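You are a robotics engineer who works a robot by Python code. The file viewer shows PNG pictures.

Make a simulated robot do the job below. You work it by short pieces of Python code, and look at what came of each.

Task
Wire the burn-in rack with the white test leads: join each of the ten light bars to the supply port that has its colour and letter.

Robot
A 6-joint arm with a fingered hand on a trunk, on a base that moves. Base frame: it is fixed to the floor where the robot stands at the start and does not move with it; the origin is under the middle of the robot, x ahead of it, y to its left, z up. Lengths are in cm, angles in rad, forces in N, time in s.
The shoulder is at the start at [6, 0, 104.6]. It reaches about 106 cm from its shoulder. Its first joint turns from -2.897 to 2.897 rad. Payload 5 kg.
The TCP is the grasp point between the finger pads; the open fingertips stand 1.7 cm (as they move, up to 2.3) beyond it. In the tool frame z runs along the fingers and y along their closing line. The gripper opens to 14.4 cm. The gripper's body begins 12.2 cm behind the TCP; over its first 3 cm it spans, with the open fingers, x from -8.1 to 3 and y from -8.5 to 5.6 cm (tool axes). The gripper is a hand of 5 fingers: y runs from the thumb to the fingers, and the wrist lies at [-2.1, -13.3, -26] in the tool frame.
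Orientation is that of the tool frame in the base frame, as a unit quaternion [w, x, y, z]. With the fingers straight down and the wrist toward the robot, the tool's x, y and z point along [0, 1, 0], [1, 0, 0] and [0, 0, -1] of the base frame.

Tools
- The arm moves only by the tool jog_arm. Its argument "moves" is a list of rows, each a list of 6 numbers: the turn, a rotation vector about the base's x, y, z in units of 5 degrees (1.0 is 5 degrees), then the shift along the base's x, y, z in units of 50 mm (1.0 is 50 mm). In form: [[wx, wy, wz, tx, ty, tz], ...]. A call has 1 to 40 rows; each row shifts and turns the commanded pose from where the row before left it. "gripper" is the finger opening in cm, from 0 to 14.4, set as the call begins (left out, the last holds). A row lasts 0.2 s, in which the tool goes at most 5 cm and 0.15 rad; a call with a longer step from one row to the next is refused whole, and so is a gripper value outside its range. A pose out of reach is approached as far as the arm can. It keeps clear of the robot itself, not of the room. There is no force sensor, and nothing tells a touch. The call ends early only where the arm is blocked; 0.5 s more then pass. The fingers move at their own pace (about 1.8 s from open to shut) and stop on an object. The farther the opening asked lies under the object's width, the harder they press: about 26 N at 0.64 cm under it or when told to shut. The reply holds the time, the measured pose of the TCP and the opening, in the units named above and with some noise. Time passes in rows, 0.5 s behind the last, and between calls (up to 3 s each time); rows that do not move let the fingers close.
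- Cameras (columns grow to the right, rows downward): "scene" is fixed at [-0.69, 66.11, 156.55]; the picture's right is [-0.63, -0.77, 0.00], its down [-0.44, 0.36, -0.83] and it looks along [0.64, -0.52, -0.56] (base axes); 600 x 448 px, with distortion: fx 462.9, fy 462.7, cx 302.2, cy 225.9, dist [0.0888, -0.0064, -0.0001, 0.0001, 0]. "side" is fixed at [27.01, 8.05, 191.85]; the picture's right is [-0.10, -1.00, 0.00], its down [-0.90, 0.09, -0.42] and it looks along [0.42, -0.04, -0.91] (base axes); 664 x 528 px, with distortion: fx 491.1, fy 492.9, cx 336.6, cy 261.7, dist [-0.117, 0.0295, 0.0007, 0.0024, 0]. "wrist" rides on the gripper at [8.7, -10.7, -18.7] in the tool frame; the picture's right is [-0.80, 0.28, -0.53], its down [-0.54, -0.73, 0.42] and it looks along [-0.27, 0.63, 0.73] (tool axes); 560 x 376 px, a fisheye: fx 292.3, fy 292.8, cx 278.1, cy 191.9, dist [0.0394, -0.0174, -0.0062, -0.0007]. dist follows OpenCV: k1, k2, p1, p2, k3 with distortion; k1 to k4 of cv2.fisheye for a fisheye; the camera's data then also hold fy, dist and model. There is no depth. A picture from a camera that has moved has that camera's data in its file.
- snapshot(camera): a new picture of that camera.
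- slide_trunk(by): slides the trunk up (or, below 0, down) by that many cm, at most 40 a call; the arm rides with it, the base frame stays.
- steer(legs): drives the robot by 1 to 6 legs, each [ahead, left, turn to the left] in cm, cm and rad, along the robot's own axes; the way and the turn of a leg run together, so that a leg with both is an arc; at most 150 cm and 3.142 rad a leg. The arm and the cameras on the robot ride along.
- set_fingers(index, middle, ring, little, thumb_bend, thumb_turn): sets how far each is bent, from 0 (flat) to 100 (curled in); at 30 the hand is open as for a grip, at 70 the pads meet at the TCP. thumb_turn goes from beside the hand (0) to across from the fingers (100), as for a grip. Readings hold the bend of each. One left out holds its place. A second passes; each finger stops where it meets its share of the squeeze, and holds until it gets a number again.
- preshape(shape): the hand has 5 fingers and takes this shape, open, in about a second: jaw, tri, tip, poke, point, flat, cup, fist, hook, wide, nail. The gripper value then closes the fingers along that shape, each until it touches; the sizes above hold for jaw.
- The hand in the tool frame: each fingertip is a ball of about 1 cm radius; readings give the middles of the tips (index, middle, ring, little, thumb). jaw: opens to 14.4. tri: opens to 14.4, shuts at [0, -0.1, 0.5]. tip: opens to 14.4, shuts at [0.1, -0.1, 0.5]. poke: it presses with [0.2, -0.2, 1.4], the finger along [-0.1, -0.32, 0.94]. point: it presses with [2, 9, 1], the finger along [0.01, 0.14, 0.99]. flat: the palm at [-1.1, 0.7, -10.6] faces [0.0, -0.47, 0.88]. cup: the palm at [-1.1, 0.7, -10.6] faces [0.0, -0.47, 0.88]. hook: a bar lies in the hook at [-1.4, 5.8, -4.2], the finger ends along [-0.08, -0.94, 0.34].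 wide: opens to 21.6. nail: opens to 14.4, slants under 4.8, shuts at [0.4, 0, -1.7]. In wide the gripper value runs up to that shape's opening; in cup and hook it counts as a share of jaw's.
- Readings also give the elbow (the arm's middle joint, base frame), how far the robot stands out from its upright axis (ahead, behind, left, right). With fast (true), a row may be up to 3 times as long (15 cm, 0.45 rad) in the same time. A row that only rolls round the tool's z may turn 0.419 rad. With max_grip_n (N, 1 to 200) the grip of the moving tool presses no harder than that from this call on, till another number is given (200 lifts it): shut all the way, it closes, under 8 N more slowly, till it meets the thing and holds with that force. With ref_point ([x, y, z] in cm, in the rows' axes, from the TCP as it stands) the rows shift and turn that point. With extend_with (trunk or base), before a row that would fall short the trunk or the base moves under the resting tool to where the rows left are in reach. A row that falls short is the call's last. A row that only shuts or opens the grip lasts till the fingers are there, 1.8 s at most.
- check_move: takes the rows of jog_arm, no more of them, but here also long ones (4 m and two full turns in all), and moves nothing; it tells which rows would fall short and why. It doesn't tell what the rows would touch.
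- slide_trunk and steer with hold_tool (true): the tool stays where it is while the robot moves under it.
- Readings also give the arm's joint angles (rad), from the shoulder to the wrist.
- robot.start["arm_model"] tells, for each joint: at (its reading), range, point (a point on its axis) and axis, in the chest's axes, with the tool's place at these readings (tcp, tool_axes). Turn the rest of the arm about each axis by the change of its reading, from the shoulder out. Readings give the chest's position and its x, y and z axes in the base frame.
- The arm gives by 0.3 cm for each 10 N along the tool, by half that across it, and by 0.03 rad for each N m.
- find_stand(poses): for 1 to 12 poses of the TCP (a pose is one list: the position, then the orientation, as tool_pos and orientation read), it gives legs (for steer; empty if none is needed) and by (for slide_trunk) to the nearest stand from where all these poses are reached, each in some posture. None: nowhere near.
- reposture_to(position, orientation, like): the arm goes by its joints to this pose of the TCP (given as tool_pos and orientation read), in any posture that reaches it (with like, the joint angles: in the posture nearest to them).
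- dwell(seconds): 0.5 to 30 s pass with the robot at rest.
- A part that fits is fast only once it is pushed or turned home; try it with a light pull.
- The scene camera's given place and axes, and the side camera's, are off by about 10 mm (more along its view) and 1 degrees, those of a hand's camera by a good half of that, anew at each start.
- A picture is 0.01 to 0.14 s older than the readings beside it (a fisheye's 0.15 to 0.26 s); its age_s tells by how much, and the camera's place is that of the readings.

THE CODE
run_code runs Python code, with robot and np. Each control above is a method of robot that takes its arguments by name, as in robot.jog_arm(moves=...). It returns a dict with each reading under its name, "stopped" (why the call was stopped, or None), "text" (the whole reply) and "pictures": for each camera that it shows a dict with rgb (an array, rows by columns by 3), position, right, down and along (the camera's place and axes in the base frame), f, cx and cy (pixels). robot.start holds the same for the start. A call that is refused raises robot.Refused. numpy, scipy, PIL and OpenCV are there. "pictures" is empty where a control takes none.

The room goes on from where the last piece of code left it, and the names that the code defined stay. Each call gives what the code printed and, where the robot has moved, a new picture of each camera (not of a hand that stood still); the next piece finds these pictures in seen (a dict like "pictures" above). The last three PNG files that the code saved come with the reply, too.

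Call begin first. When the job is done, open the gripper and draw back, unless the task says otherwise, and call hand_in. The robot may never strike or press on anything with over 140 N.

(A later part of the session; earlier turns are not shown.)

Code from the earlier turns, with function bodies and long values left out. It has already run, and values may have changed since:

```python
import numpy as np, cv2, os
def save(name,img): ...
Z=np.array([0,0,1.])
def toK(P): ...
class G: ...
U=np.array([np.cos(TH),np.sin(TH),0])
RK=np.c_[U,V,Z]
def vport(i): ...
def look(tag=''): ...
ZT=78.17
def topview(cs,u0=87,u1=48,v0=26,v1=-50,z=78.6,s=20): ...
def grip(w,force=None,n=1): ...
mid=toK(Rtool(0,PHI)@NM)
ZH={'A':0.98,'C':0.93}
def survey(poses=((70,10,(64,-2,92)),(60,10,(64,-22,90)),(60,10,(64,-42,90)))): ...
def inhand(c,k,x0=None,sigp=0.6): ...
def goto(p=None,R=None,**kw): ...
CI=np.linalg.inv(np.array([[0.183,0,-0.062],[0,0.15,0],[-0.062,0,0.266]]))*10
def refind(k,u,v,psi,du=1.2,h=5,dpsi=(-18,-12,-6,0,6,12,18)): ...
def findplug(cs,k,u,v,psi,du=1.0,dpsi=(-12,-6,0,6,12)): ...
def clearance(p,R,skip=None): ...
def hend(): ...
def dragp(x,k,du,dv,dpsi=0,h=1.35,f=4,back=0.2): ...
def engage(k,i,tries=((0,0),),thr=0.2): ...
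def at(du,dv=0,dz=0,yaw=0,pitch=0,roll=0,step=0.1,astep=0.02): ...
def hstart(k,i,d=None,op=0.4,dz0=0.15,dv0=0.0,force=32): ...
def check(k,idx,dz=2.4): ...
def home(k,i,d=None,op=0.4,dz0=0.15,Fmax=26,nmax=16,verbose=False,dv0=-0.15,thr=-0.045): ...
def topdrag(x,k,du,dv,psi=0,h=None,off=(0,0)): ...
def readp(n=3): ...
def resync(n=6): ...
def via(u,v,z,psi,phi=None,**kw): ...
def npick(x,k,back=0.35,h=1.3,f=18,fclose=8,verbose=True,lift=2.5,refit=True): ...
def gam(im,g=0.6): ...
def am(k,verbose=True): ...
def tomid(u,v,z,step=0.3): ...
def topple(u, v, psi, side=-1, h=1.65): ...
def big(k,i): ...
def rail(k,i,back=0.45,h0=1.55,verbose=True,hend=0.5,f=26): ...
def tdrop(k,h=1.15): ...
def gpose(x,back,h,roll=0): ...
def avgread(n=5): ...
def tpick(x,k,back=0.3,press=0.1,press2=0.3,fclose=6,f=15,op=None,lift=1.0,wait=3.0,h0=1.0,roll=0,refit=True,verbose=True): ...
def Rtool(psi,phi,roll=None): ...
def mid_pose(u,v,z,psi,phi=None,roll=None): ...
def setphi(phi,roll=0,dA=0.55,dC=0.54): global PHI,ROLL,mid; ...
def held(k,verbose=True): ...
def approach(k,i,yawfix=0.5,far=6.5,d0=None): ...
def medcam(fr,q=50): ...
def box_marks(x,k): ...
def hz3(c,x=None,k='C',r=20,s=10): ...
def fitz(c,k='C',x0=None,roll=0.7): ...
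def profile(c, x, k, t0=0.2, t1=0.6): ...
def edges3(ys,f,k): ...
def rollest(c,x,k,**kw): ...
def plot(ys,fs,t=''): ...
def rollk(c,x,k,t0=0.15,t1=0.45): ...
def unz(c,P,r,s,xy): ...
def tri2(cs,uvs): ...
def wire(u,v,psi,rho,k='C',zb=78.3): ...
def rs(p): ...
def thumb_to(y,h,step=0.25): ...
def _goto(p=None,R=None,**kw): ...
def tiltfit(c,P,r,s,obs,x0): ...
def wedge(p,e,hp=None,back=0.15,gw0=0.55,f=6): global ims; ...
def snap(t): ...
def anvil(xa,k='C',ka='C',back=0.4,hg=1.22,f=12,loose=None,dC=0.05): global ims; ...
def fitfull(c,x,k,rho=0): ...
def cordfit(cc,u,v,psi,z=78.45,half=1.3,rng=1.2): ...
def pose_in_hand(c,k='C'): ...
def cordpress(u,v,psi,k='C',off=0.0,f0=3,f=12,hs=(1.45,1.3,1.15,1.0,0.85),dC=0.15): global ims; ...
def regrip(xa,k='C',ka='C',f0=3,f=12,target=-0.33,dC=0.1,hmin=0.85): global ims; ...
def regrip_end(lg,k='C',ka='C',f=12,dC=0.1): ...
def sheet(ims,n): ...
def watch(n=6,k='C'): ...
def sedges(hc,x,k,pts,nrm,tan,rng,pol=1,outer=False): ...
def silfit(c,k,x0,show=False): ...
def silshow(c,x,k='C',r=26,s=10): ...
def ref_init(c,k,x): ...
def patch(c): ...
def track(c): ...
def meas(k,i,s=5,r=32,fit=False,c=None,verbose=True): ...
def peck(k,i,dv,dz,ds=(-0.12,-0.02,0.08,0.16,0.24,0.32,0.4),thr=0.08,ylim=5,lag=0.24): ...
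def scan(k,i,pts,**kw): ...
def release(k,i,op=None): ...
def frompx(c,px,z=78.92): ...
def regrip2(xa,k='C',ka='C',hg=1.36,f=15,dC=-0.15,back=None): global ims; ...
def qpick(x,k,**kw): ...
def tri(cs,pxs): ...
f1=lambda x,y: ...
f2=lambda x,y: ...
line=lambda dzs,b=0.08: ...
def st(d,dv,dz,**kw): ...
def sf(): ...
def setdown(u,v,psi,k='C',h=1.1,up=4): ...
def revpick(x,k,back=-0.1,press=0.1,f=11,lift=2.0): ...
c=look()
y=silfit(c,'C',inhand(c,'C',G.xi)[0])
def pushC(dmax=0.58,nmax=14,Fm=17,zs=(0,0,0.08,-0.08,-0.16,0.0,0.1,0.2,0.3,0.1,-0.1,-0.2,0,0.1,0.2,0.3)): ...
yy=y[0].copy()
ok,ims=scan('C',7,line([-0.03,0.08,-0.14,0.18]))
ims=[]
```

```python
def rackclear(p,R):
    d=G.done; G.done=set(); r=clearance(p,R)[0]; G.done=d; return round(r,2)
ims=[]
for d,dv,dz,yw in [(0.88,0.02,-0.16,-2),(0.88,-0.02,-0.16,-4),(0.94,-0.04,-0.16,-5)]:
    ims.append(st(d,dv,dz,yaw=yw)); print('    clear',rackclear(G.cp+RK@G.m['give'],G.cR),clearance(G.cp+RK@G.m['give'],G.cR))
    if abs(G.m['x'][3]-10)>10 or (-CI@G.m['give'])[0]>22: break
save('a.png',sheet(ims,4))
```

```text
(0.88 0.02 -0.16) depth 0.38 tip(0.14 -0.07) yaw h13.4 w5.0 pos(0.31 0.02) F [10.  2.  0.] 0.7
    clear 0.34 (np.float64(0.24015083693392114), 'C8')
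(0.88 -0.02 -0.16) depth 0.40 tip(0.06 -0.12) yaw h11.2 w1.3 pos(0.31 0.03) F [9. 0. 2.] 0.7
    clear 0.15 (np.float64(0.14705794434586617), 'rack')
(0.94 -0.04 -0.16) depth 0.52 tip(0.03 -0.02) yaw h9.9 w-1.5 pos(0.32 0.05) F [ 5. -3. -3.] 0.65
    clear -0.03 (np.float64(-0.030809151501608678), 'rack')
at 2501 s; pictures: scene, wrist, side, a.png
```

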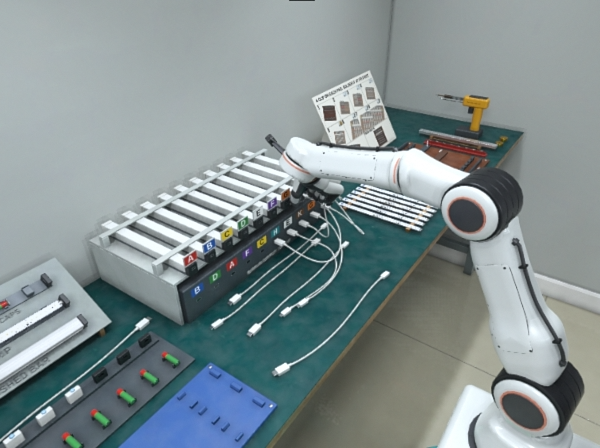

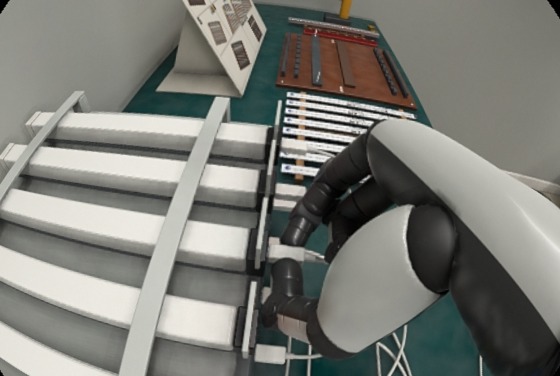

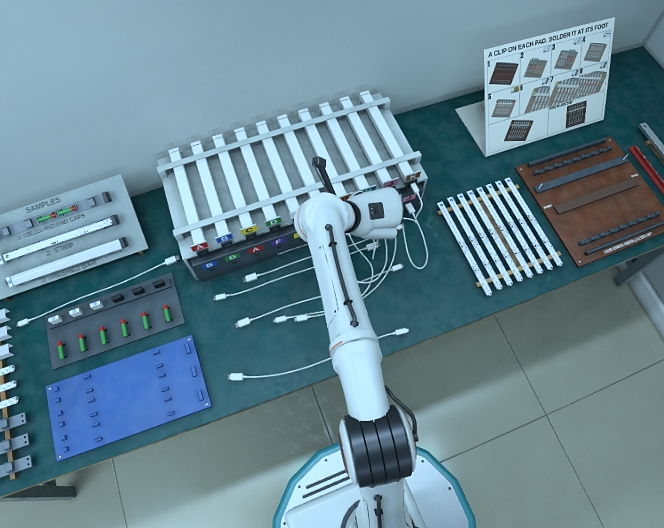

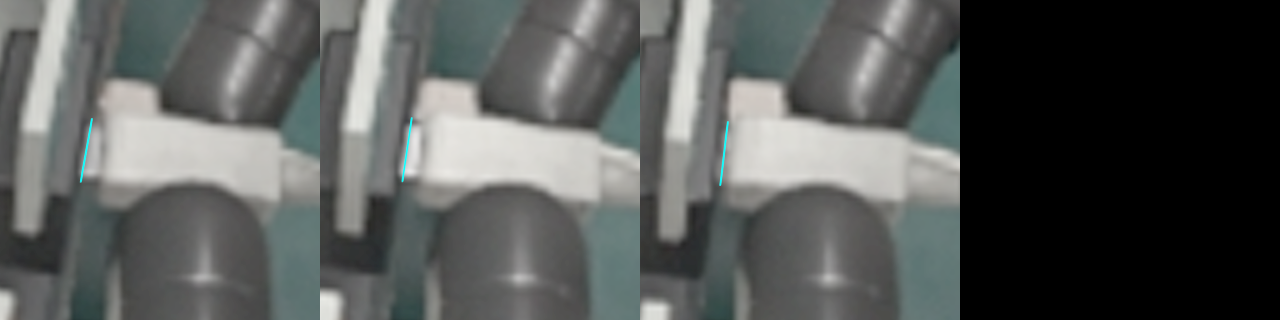

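```python
ims=[st(0.95,-0.01,-0.1,yaw=-3),st(0.86,-0.01,-0.1,yaw=-2.5)]
ims.append(release('C',7))
ims+=home('C',7,op=0.2,dz0=0.0,dv0=-0.05,Fmax=23)
save('a.png',sheet([cv2.resize(i,(320,320)) for i in ims],5))
```

```text
(0.95 -0.01 -0.10) depth 0.55 tip(-0.00 -0.06) yaw h9.6 w-0.7 pos(0.31 0.06) F [5. 1. 1.] 0.69
(0.86 -0.01 -0.10) depth 0.55 tip(0.02 -0.05) yaw h9.4 w0.3 pos(0.31 0.06) F [-1.  1. -0.] 0.69
released C 7 [-0.05 -0.01 -0.01 -0.03 -1.54  0.59] 41 0.41 loc 22
 gw 0.0 mid [-3.82 -0.13 -0.05] off [-0.14  0.02 -0.02] F [0. 0. 0.] plug [-0.05 -0.04  1.86 -1.9 ] 43
home [(16, 0.02, 2), (3, 0.23, 1), (21, -0.02, 1), (16, 0.39, 3)]
 gw 1.12 mid [-4.69 -0.13  2.41] off [-0.12  0.1   0.08] F [0. 0. 0.] plug [-0.03  0.01  1.01 -0.73] 45
HOMED C 7 [-0.03  0.01  1.01 -0.73]
at 2518 s; pictures: scene, wrist, side, a.png
```

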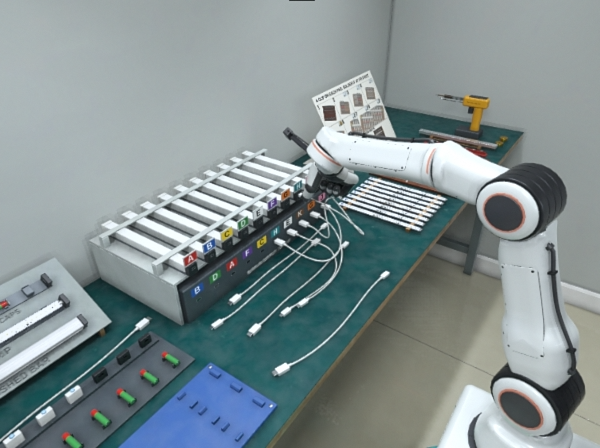

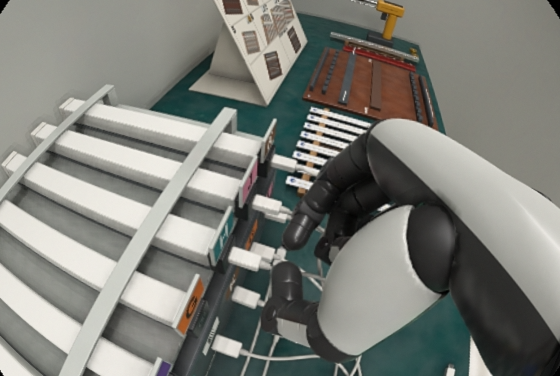

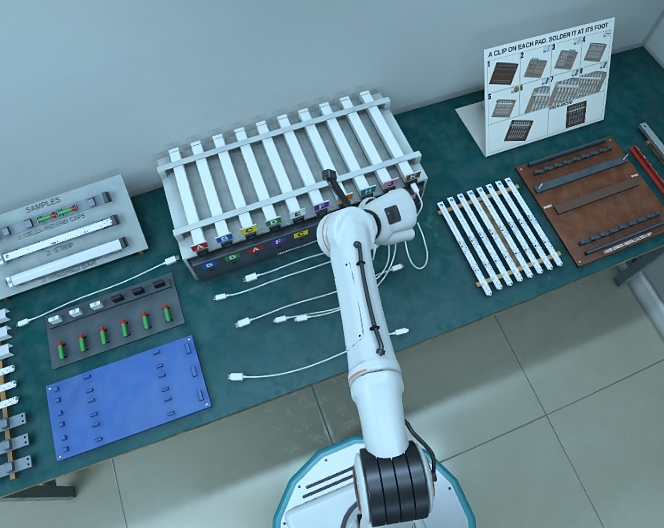

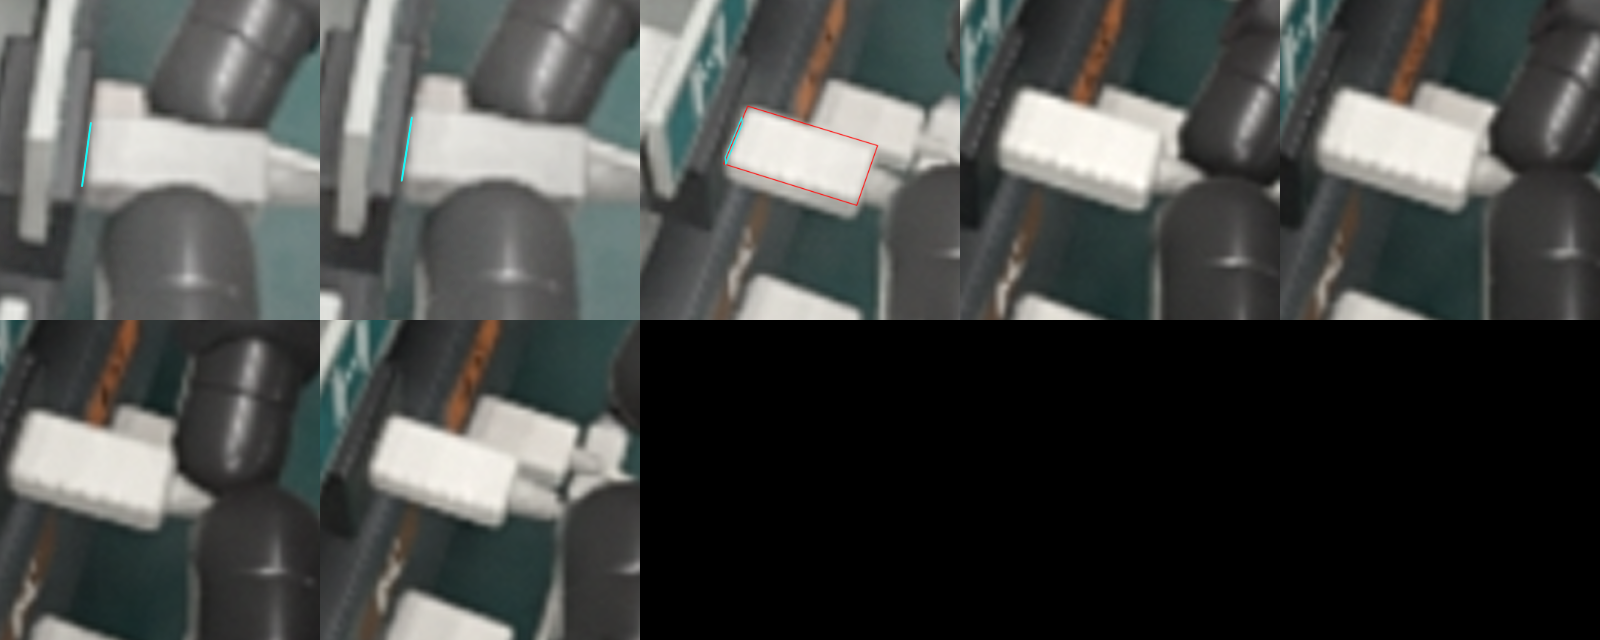

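```python
goto(G.cp+3*Z-1*U,step=1.5); via(68,-24,101,10,step=2.5,grip=2.6,force=20)
cs=survey(((60,10,(62,-24,99)),(70,10,(62,-8,93)),(75,10,(64,6,90))))
save('a.png',topview(cs))
d0=set(G.done); gw0=G.last['grip_width']
def cl(done,gw,*pose,**kw):
    G.done=set(done); G.last['grip_width']=gw; r=clearance(*mid_pose(*pose,**kw)); G.done=set(d0); G.last['grip_width']=gw0; return round(r[0],2),r[1]
print('insert lo4 vs lo5',[cl([('A',5)],1.1,84-1.9,vport(4),83.13+0.55,ps) for ps in (-4,0,4)])
print('insert lo4 vs up6',[cl([('C',6)],1.1,84-1.9,vport(4),83.13+0.55,ps) for ps in (-4,0,4)],'up5',cl([('C',5)],1.1,84-1.9,vport(4),83.13+0.55,0))
for ph in (28,36,44): print('home lo5 vs up6',ph,[cl([('C',6)],0.4,84-3.9,vport(5),83.13+0.15,ps,phi=ph) for ps in (-10,0,10)])
```

```text
insert lo4 vs lo5 [(np.float64(0.04), 'A5'), (np.float64(0.03), 'A5'), (np.float64(0.04), 'A5')]
insert lo4 vs up6 [(np.float64(0.81), 'rack'), (np.float64(0.83), 'rack'), (np.float64(0.6), 'rack')] up5 (np.float64(0.83), 'rack')
home lo5 vs up6 28 [(np.float64(2.45), 'rack'), (np.float64(2.83), 'rack'), (np.float64(2.24), 'rack')]
home lo5 vs up6 36 [(np.float64(2.56), 'rack'), (np.float64(2.82), 'rack'), (np.float64(2.28), 'rack')]
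home lo5 vs up6 44 [(np.float64(2.66), 'rack'), (np.float64(2.82), 'rack'), (np.float64(2.33), 'rack')]
at 2528 s; pictures: scene, wrist, side, a.png
```

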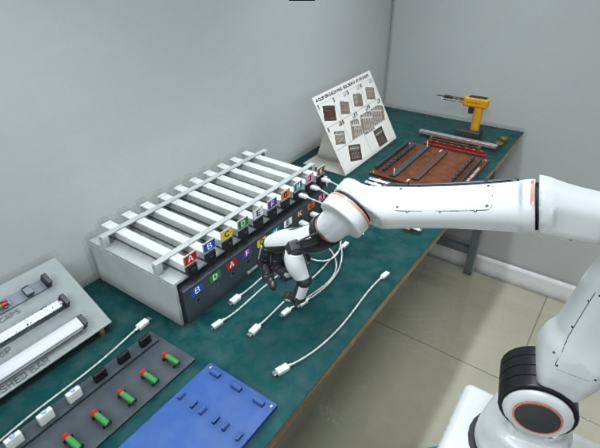

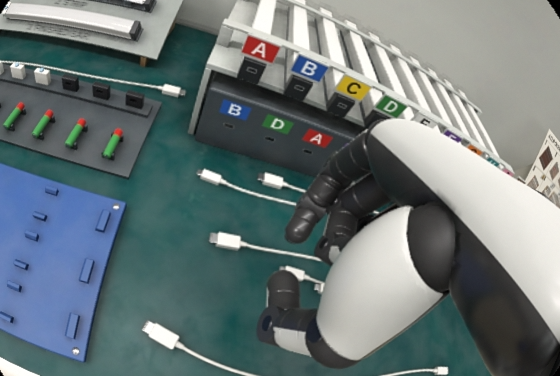

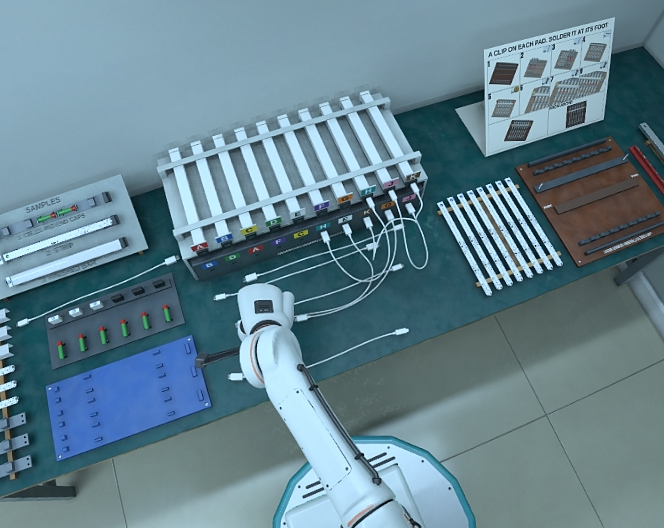

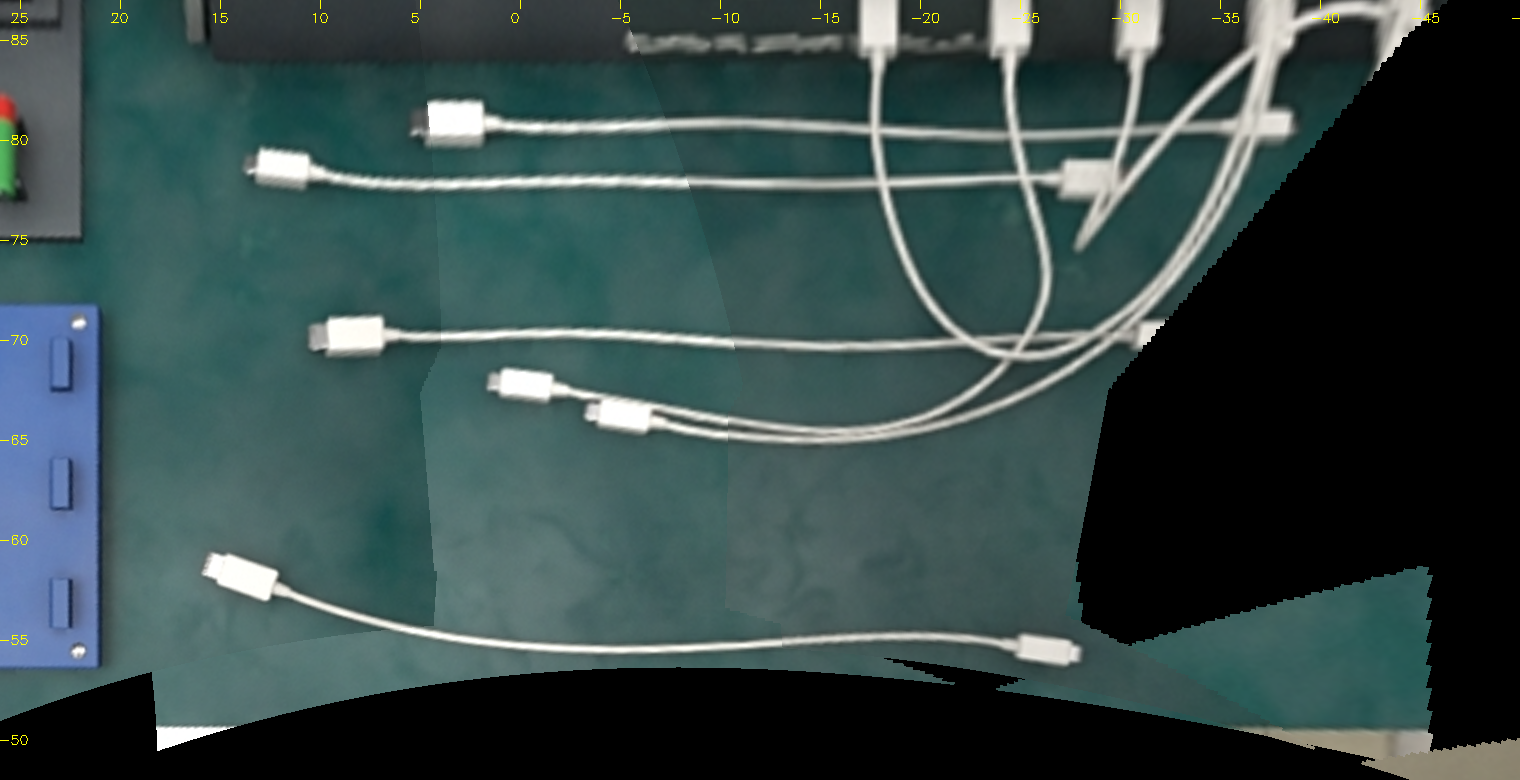

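```python
xg=findplug(cs,'C',66.2,-5.2,80); xe=findplug(cs,'C',67.7,-0.4,84)
x,im=refind('C',xg[0],xg[1],xg[3],du=0.5,dpsi=(-4,0,4)); ims=[im]
y=dragp(x,'C',-5.5,-3.0,8,h=1.42,back=0.0)
x,im=refind('C',y[0],y[1],y[3],du=1.3); ims.append(im)
c=G.fc; print(rollk(c,x,'C'))
save('a.png',sheet(ims,2))
```

```text
plug C [66.13 -5.2  78.61 81.03 -0.06  0.04] 78 0.29
plug C [67.68 -0.32 78.62 83.36  0.   -0.23] 94 0.18
plug C [66.1  -5.33 78.62 79.51  0.01 -0.17] 46 0.38
drag gw 0.47 0.47
plug C [60.66 -8.19 78.62 89.64 -0.01  0.17] 47 0.14
(np.float64(-1.1923984779495918), np.float64(1.2278747583700866), np.float64(0.2942727433074449), np.float64(1.7910816069143702))
at 2541 s; pictures: scene, wrist, side, a.png
```

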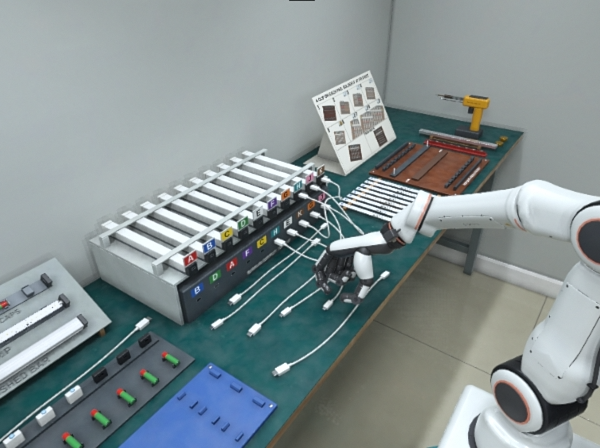

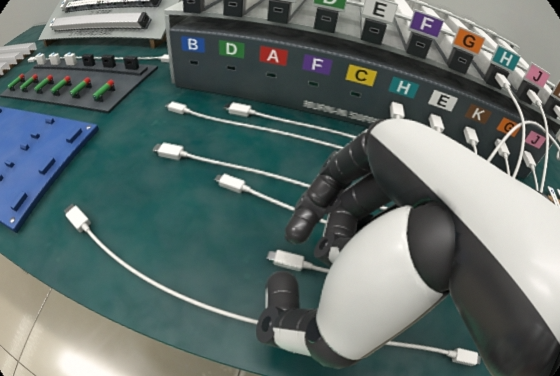

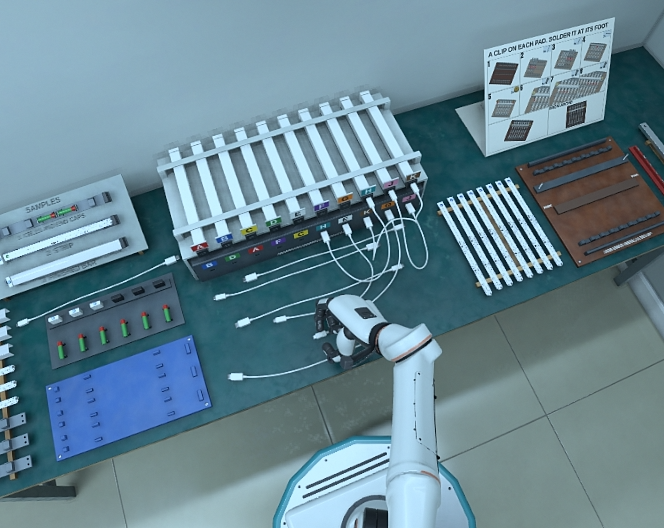

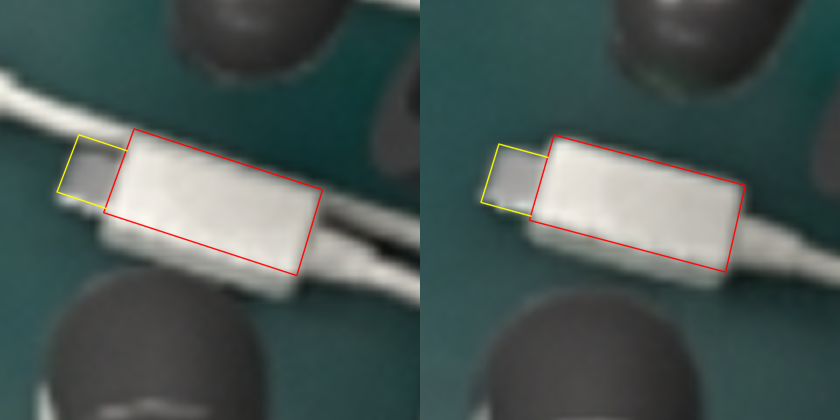

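```python
c=qpick(x,'C',back=0.35,lift=2.2)
xa=np.array([54.69,-26.26,78.61,82.3,0,0])
via(57,-18,ZT+3.3,88,step=1.2,astep=0.08); c=held('C')
r=regrip2(xa,hg=1.3)
print(G.y0, ZH['C']-mid[2], G.xa)
save('b.png',hz3(look()))
```

```text
e [-0.08  0.09  0.  ] refit [-0.07  0.05 -0.   -0.59 -0.01  0.2 ] 39 0.21
  held gw 0.66 rel [0.55 0.12] yaw 3.2 25
  held gw 0.64 rel [0.55 0.18] yaw 2.2 21
  held gw 0.61 rel [0.6  0.24] yaw -0.4 22
anvil refit [-0.27  0.04 -0.01 -0.64 -0.09  0.62] 48 0.33 e [-0.    0.08  0.01]
 pressed gw 0.84 h 1.81 rel [ 0.64 -0.02 -0.54] yaw -0.8 28
 dropped at 1.35 1.25 1.4
 shut gw 0.96 h 1.40 rel [ 0.65 -0.34 -0.54] yaw 4.8 33
 lift gw 0.95 h 2.95 rel [ 0.61 -0.03  0.15] yaw 4.8 36
anvil after [-0.01 -0.15 -0.    0.73  0.04  0.52] 48 0.3
 firm gw 0.83 h 2.96 rel [ 0.61 -0.1   0.15] yaw 3.9 32
full [ 0.61 -0.12  0.15  3.97 -4.    4.84] [11  9  6] [4.8  1.19 0.38 1.17]
dC -0.15 sil [ 0.63 -0.03  0.15  1.85  0.    0.  ]
[0.112 0.037 1.822 1.855 0.    0.   ] 0.14875033597550535 [ 54.405 -26.377  78.599  82.394  -0.054   1.134]
at 2569 s; pictures: scene, wrist, side, b.png
```

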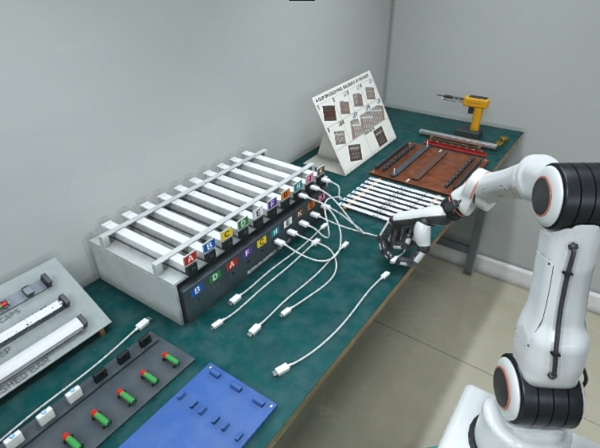

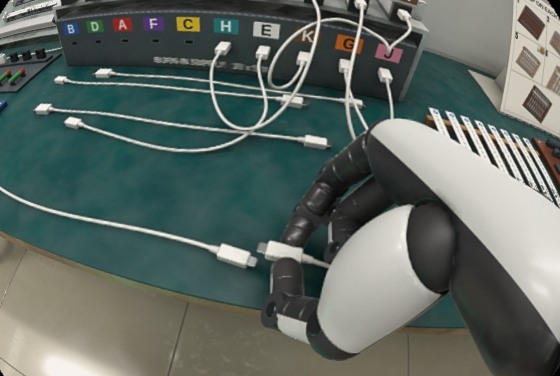

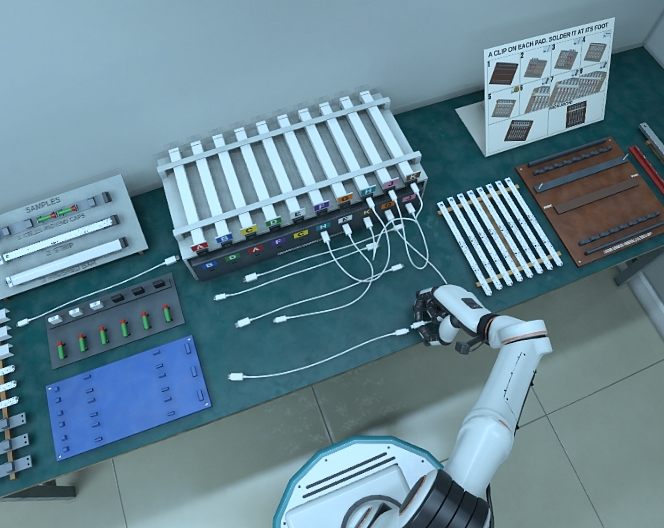

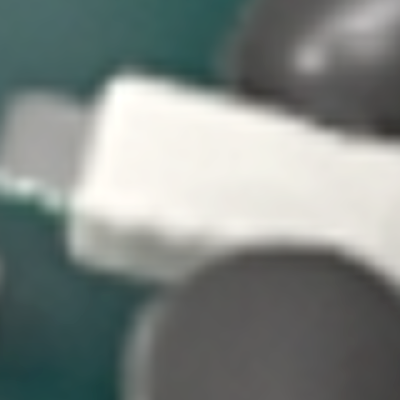

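```python
def carryC(i,path):
    ims=[hz3(look())]
    for P in path:
        via(*P,step=1.3,astep=0.1); robot.dwell(seconds=0.5); c=held('C'); ims.append(hz3(c))
    G.cur=('C',i); return ims
ims=carryC(6,[(56,-28,85,75),(61,-25,90,45),(66,-23.3,95,12),(77.4,-23.3,95.5,-2),(77.6,-23.3,92.3,-2)])
save('a.png',sheet(ims,3))
im=approach('C',6,yawfix=0.6,far=3.6)
c=look(); y=silfit(c,'C',inhand(c,'C',G.xi)[0]); print(y[1:], (y[0]-np.r_[mid,0,0,0]).round(2), G.last['fingertips'])
save('b.png',sheet(big('C',6)+[silshow(c,y[0])],3))
```

```text
held gw 0.82 rel [ 0.61 -0.16] yaw 6.1 31
  held gw 0.82 rel [ 0.6  -0.15] yaw 6.1 32
  held gw 0.82 rel [ 0.58 -0.15] yaw 6.8 31
  held gw 0.82 rel [ 0.63 -0.22] yaw 10.1 25
  held gw 0.82 rel [ 0.53 -0.13] yaw 7.1 26
inhand [ 0.57 -0.11  0.15  7.24  0.01 -0.03] 28 0.36 gw 0.72
vo 170 off [-0.16  0.13 -0.14] [ 0.04 -0.08  0.2 ]
 cmd [-0.5 -0.   0. ] give [ 0.09  0.05 -0.03] 170 | gw 0.7 [ 0.53 -0.09  5.62] 0.22 | tip [-0.61  0.16 -0.17]
((16, 4, 9), np.float64(0.2), np.float64(-0.06)) [0.53 0.05 0.15 4.67 0.   0.  ] [[0.51, 1.37, -1.54], [-1.24, -0.39, -8.29], [-3.65, -0.63, -9.28], [-5.28, -0.76, -10.01], [0.42, -1.5, -1.8]]
at 2588 s; pictures: scene, wrist, side, a.png, b.png
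```

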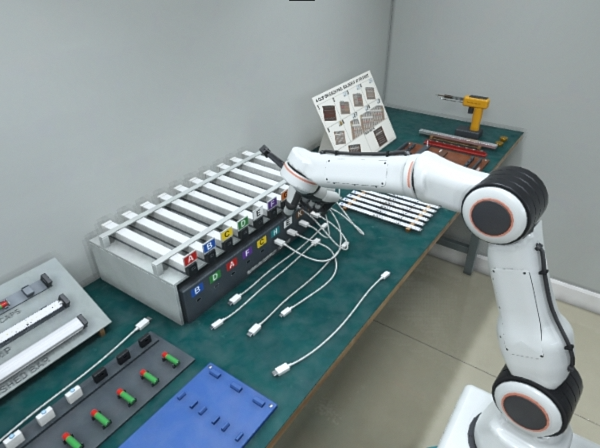

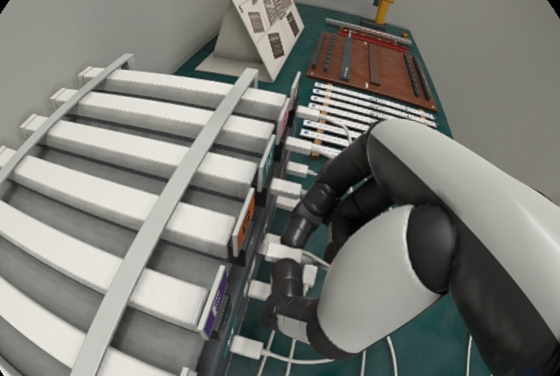

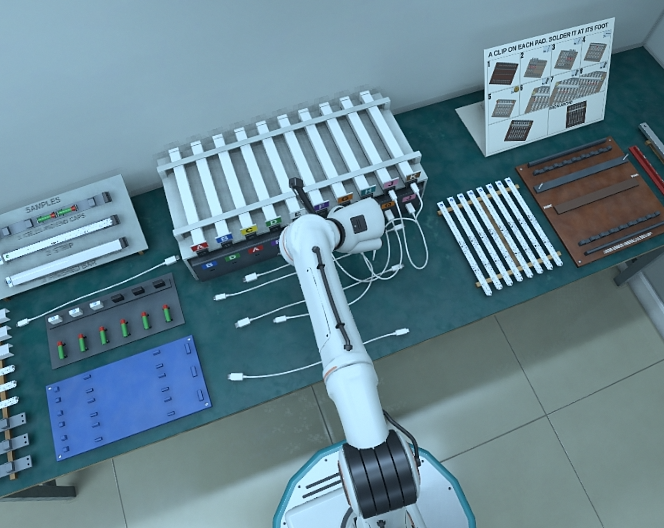

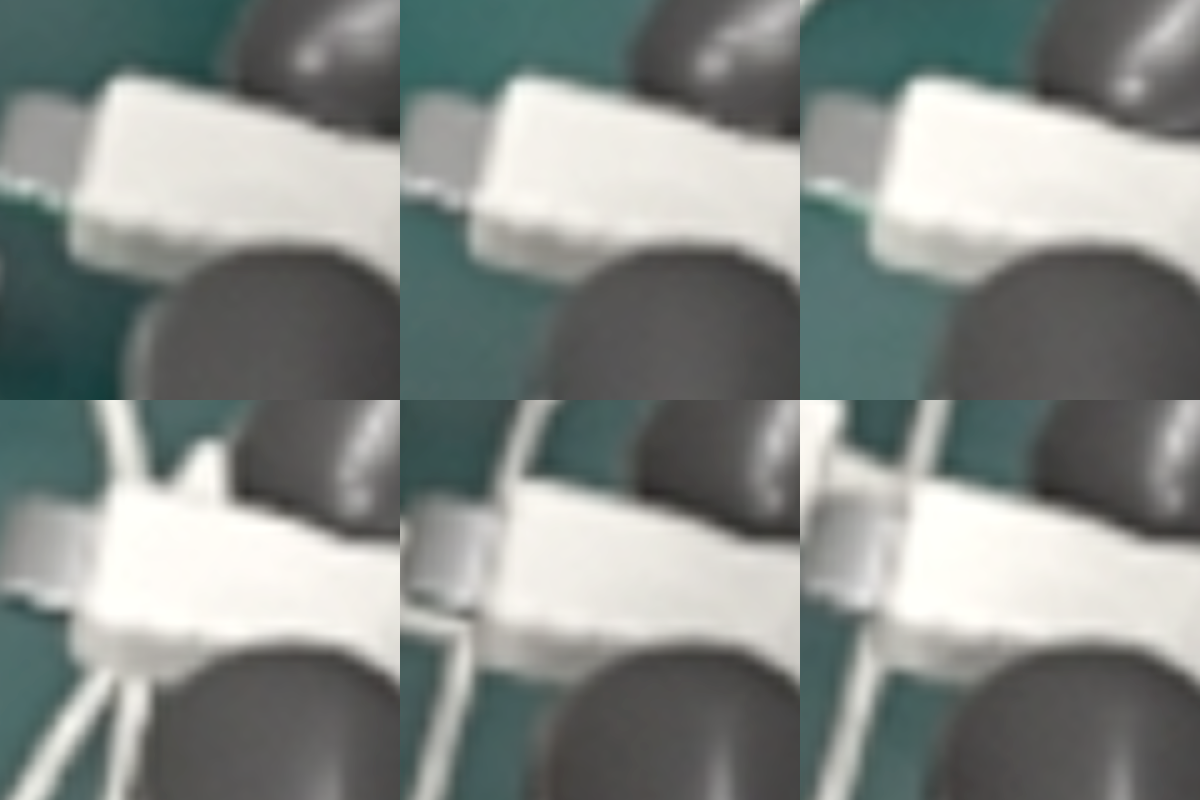

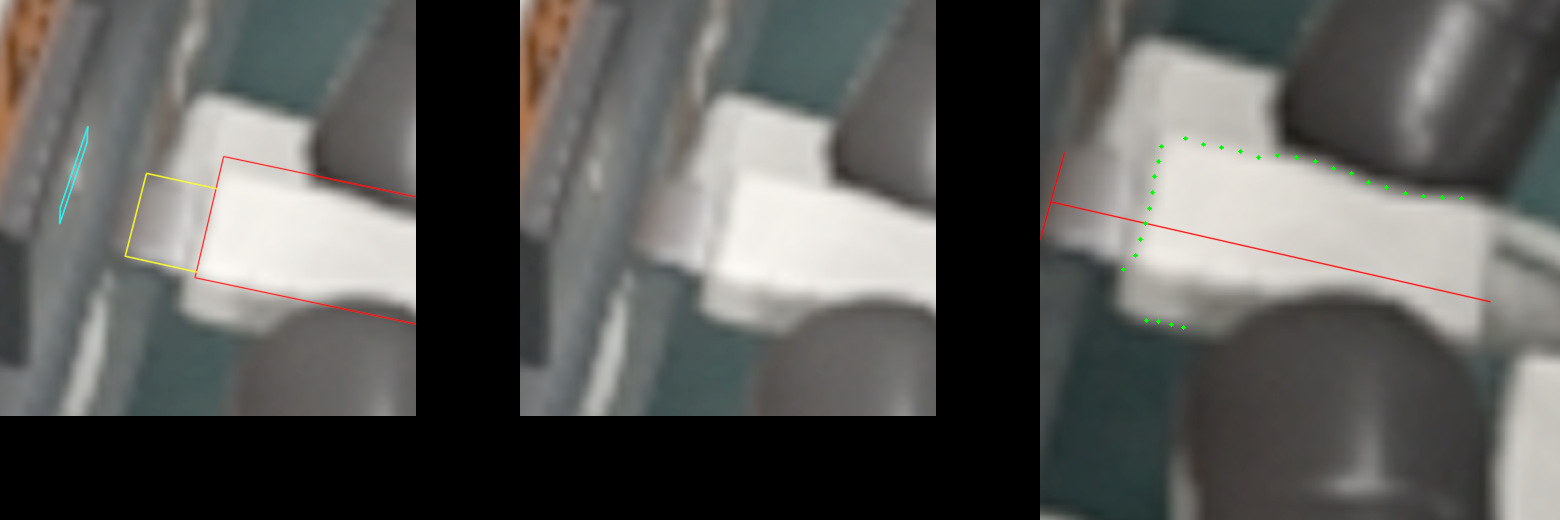

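```python
def pushC(dmax=0.55,nmax=16,Fm=16,zs=(0,0,-0.1,0.1,-0.18,0.18,0.0,0.28,0.36,0.1,-0.1,-0.25,0,0.1,0.2,0.3),start=None):
    k,i=G.cur; grip(0,18,1); ims=[]; meas(k,i,verbose=False)
    d,dv,dz,yw=start or (*toK(G.cp-G.p0),0); y0=G.x0[3]; stuck=0; last=G.m['depth']; z0=dz
    for it in range(nmax):
        F=-CI@G.m['give']; wy=G.m['xw'][3]
        if G.m['depth']>=dmax-0.03 and F[0]>7: break
        cl=rackclear(G.cp+RK@G.m['give'],G.cR); dy=-np.clip(0.5*(wy-1.8),-1.5,1.5) if abs(wy-1.8)>1.2 else 0
        if cl<0.12 and dy<0: dy=0
        yw=np.clip(yw+dy,-7,5)
        d+=0.08 if F[0]<Fm-4 else 0.04 if F[0]<Fm else 0
        if dy==0 or F[1]*dy>0: dv=np.clip(dv-np.clip(F[1]/67*0.6,-0.05,0.05),-0.12,0.12)
        dz=z0+zs[stuck%len(zs)]
        ims.append(st(d,dv,dz,yaw=yw)); dep=G.m['depth']; G.pp=(d,dv,dz,yw)
        if dep>last+0.04: z0=dz if stuck>1 else z0; stuck=0; last=dep
        elif F[0]>8: stuck+=1
        if abs(G.m['x'][3]-y0)>8 or G.m['n']<10 or G.m['x'][0]-G.x0[0]<-0.4: print('grip changed'); break
    print('pp',np.round(G.pp,2)); return G.m['depth'],ims
def endC():
    k,i=G.cur; d,dv,dz,yw=G.pp; g=G.m['give']; ims=[st(d+g[0],dv+g[1]*0.5,dz+g[2]*0.5,yaw=yw*0.7)]
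    ims.append(release(k,i)); ims+=home(k,i,op=0.2,dz0=0.0,dv0=-0.05,Fmax=23); return [cv2.resize(a,(320,320)) for a in ims]
yy=y[0].copy(); yy[0]+=0.1; ref_init(c,'C',yy); meas('C',6)
ok,ims=scan('C',6,line([-0.08,0.03,-0.19,0.13]))
print(ok)
if ok:
    d,b=pushC(); ims+=b
save('a.png',sheet(ims,5))
```

```text
cmd [-0.66  0.13 -0.16] give [ 0.09  0.05 -0.03] 170 | gw 0.7 [0.63 0.05 4.8 ] 0.05 | tip [-0.5   0.27 -0.17]
peck 0.04 -0.08 hand [0.63 0.05 4.76] -0.12:(-0.18 0.07 -0.05 y0.0 g-0.07) -0.02:(-0.10 0.10 -0.04 y1.6 g-0.09) 0.08:(-0.03 0.11 -0.05 y1.8 g-0.10) 0.16:(0.03 0.13 -0.06 y3.2 g-0.12) 0.24:(0.03 0.13 -0.06 y3.3 g-0.19) 0.32:(0.10 0.14 -0.05 y3.4 g-0.19) 0.40:(0.16 0.09 -0.05 y2.8 g-0.21)
True
(0.48 0.02 0.00) depth 0.22 tip(0.09 -0.06) yaw h7.4 w3.5 pos(0.57 0.04) F [ 7. -1.  3.] 0.73
(0.56 0.02 0.00) depth 0.27 tip(0.08 0.02) yaw h7.8 w2.5 pos(0.52 0.05) F [ 5.  1. -1.] 0.73
(0.64 0.02 0.00) depth 0.29 tip(0.09 0.00) yaw h8.0 w2.6 pos(0.52 0.05) F [9. 0. 1.] 0.73
(0.72 0.02 0.00) depth 0.29 tip(0.10 0.01) yaw h8.1 w2.7 pos(0.52 0.05) F [14. -1.  2.] 0.73
(0.76 0.03 0.00) depth 0.36 tip(0.13 -0.03) yaw h10.2 w4.8 pos(0.51 0.02) F [11.  0.  3.] 0.74
(0.84 0.03 0.00) depth 0.37 tip(0.15 -0.04) yaw h10.7 w4.5 pos(0.51 0.01) F [15. -1.  4.] 0.76
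(0.88 0.03 0.00) depth 0.41 tip(0.12 -0.06) yaw h10.7 w2.9 pos(0.50 0.01) F [14. -1.  5.] 0.76
(0.92 0.04 0.00) depth 0.41 tip(0.06 -0.11) yaw h10.2 w1.9 pos(0.49 0.01) F [17.  2.  7.] 0.76
(0.92 0.02 0.00) depth 0.40 tip(0.10 -0.06) yaw h10.1 w1.8 pos(0.49 0.01) F [17. -2.  5.] 0.76
(0.92 0.04 -0.10) depth 0.43 tip(0.05 -0.09) yaw h8.0 w-0.3 pos(0.47 0.03) F [14. -1.  2.] 0.78
(0.96 0.04 0.10) depth 0.57 tip(0.10 -0.04) yaw h9.1 w1.5 pos(0.47 0.01) F [ 9. -3.  7.] 0.79
pp [ 0.96  0.04  0.1  -4.12]
at 2601 s; pictures: scene, wrist, side, a.png
```

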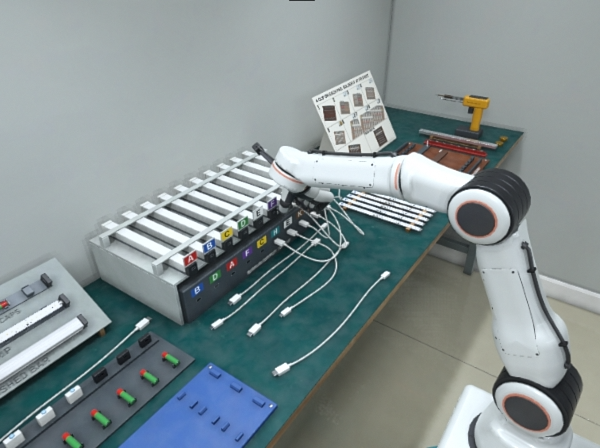

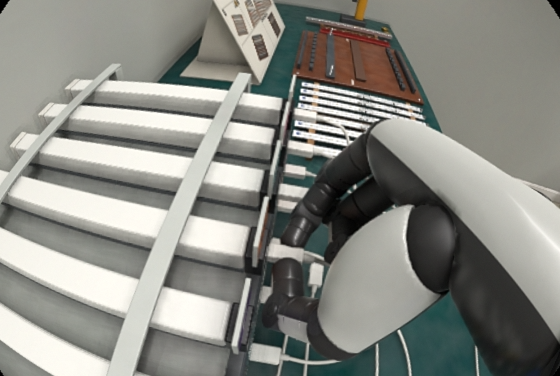

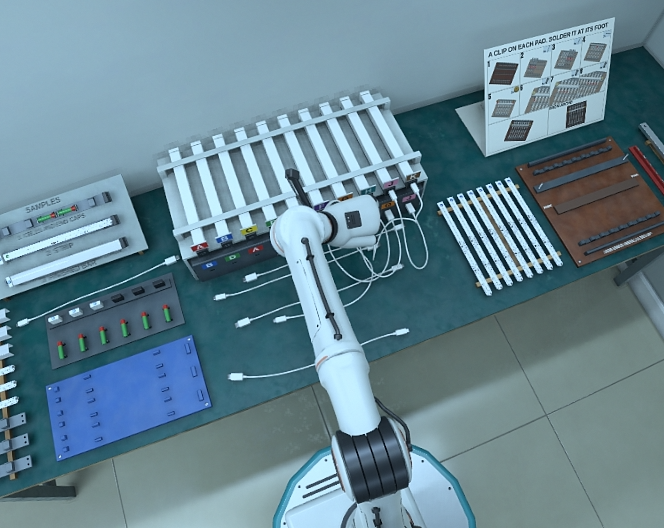

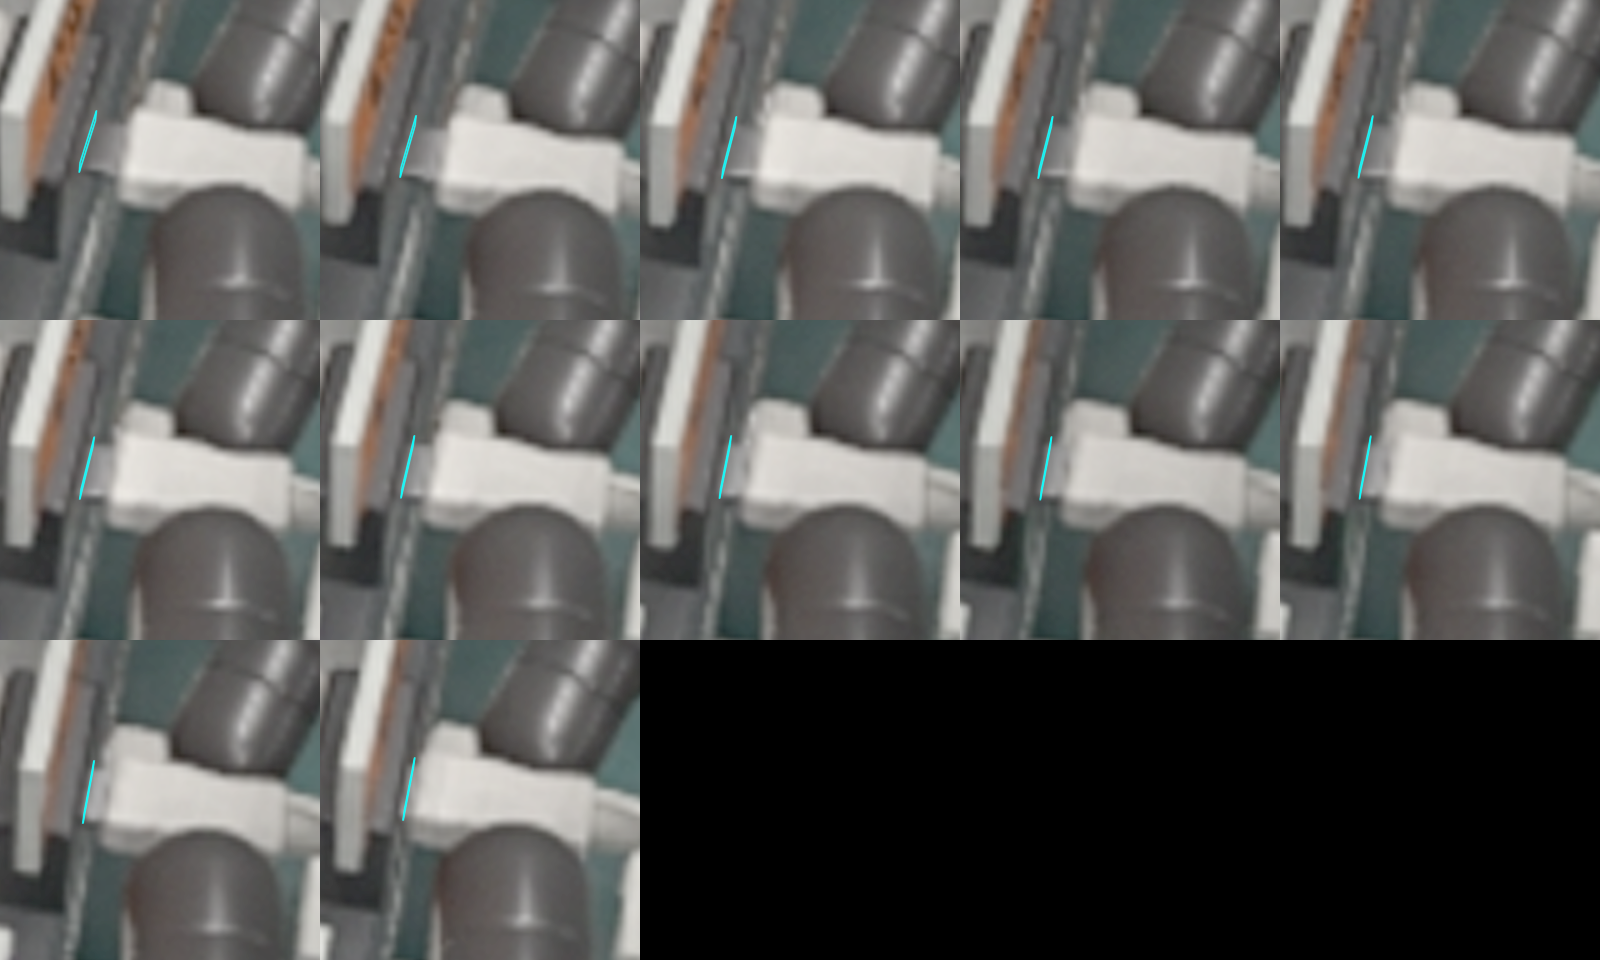

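```python
ims=endC(); save('a.png',sheet(ims,5))
goto(G.cp+3*Z-1*U,step=1.5); via(68,-18,101,10,step=2.5,grip=2.6,force=20)
cs=survey(((60,10,(62,-24,99)),(70,10,(62,-8,95)),(75,10,(66,12,90))))
save('b.png',topview(cs))
```

```text
(0.84 0.06 0.04) depth 0.58 tip(0.07 -0.01) yaw h8.5 w2.1 pos(0.47 0.02) F [1. 1. 2.] 0.78
released C 6 [-0.08 -0.02 -0.01  0.36 -1.07  0.26] 37 0.25 loc 22
 gw 0.0 mid [-3.91 -0.3  -0.03] off [-0.12  0.11 -0.17] F [0. 0. 0.] plug [-0.02 -0.    2.41 -1.23] 43
home [(6, -0.02, 2), (19, -0.01, 2), (17, -0.01, 1)]
 gw 1.24 mid [-4.92 -0.3   2.47] off [ 0.04  0.24 -0.07] F [0. 0. 0.] plug [-0.04 -0.01  1.21 -1.6 ] 43
HOMED C 6 [-0.04 -0.01  1.21 -1.6 ]
at 2628 s; pictures: scene, wrist, side, a.png, b.png
```

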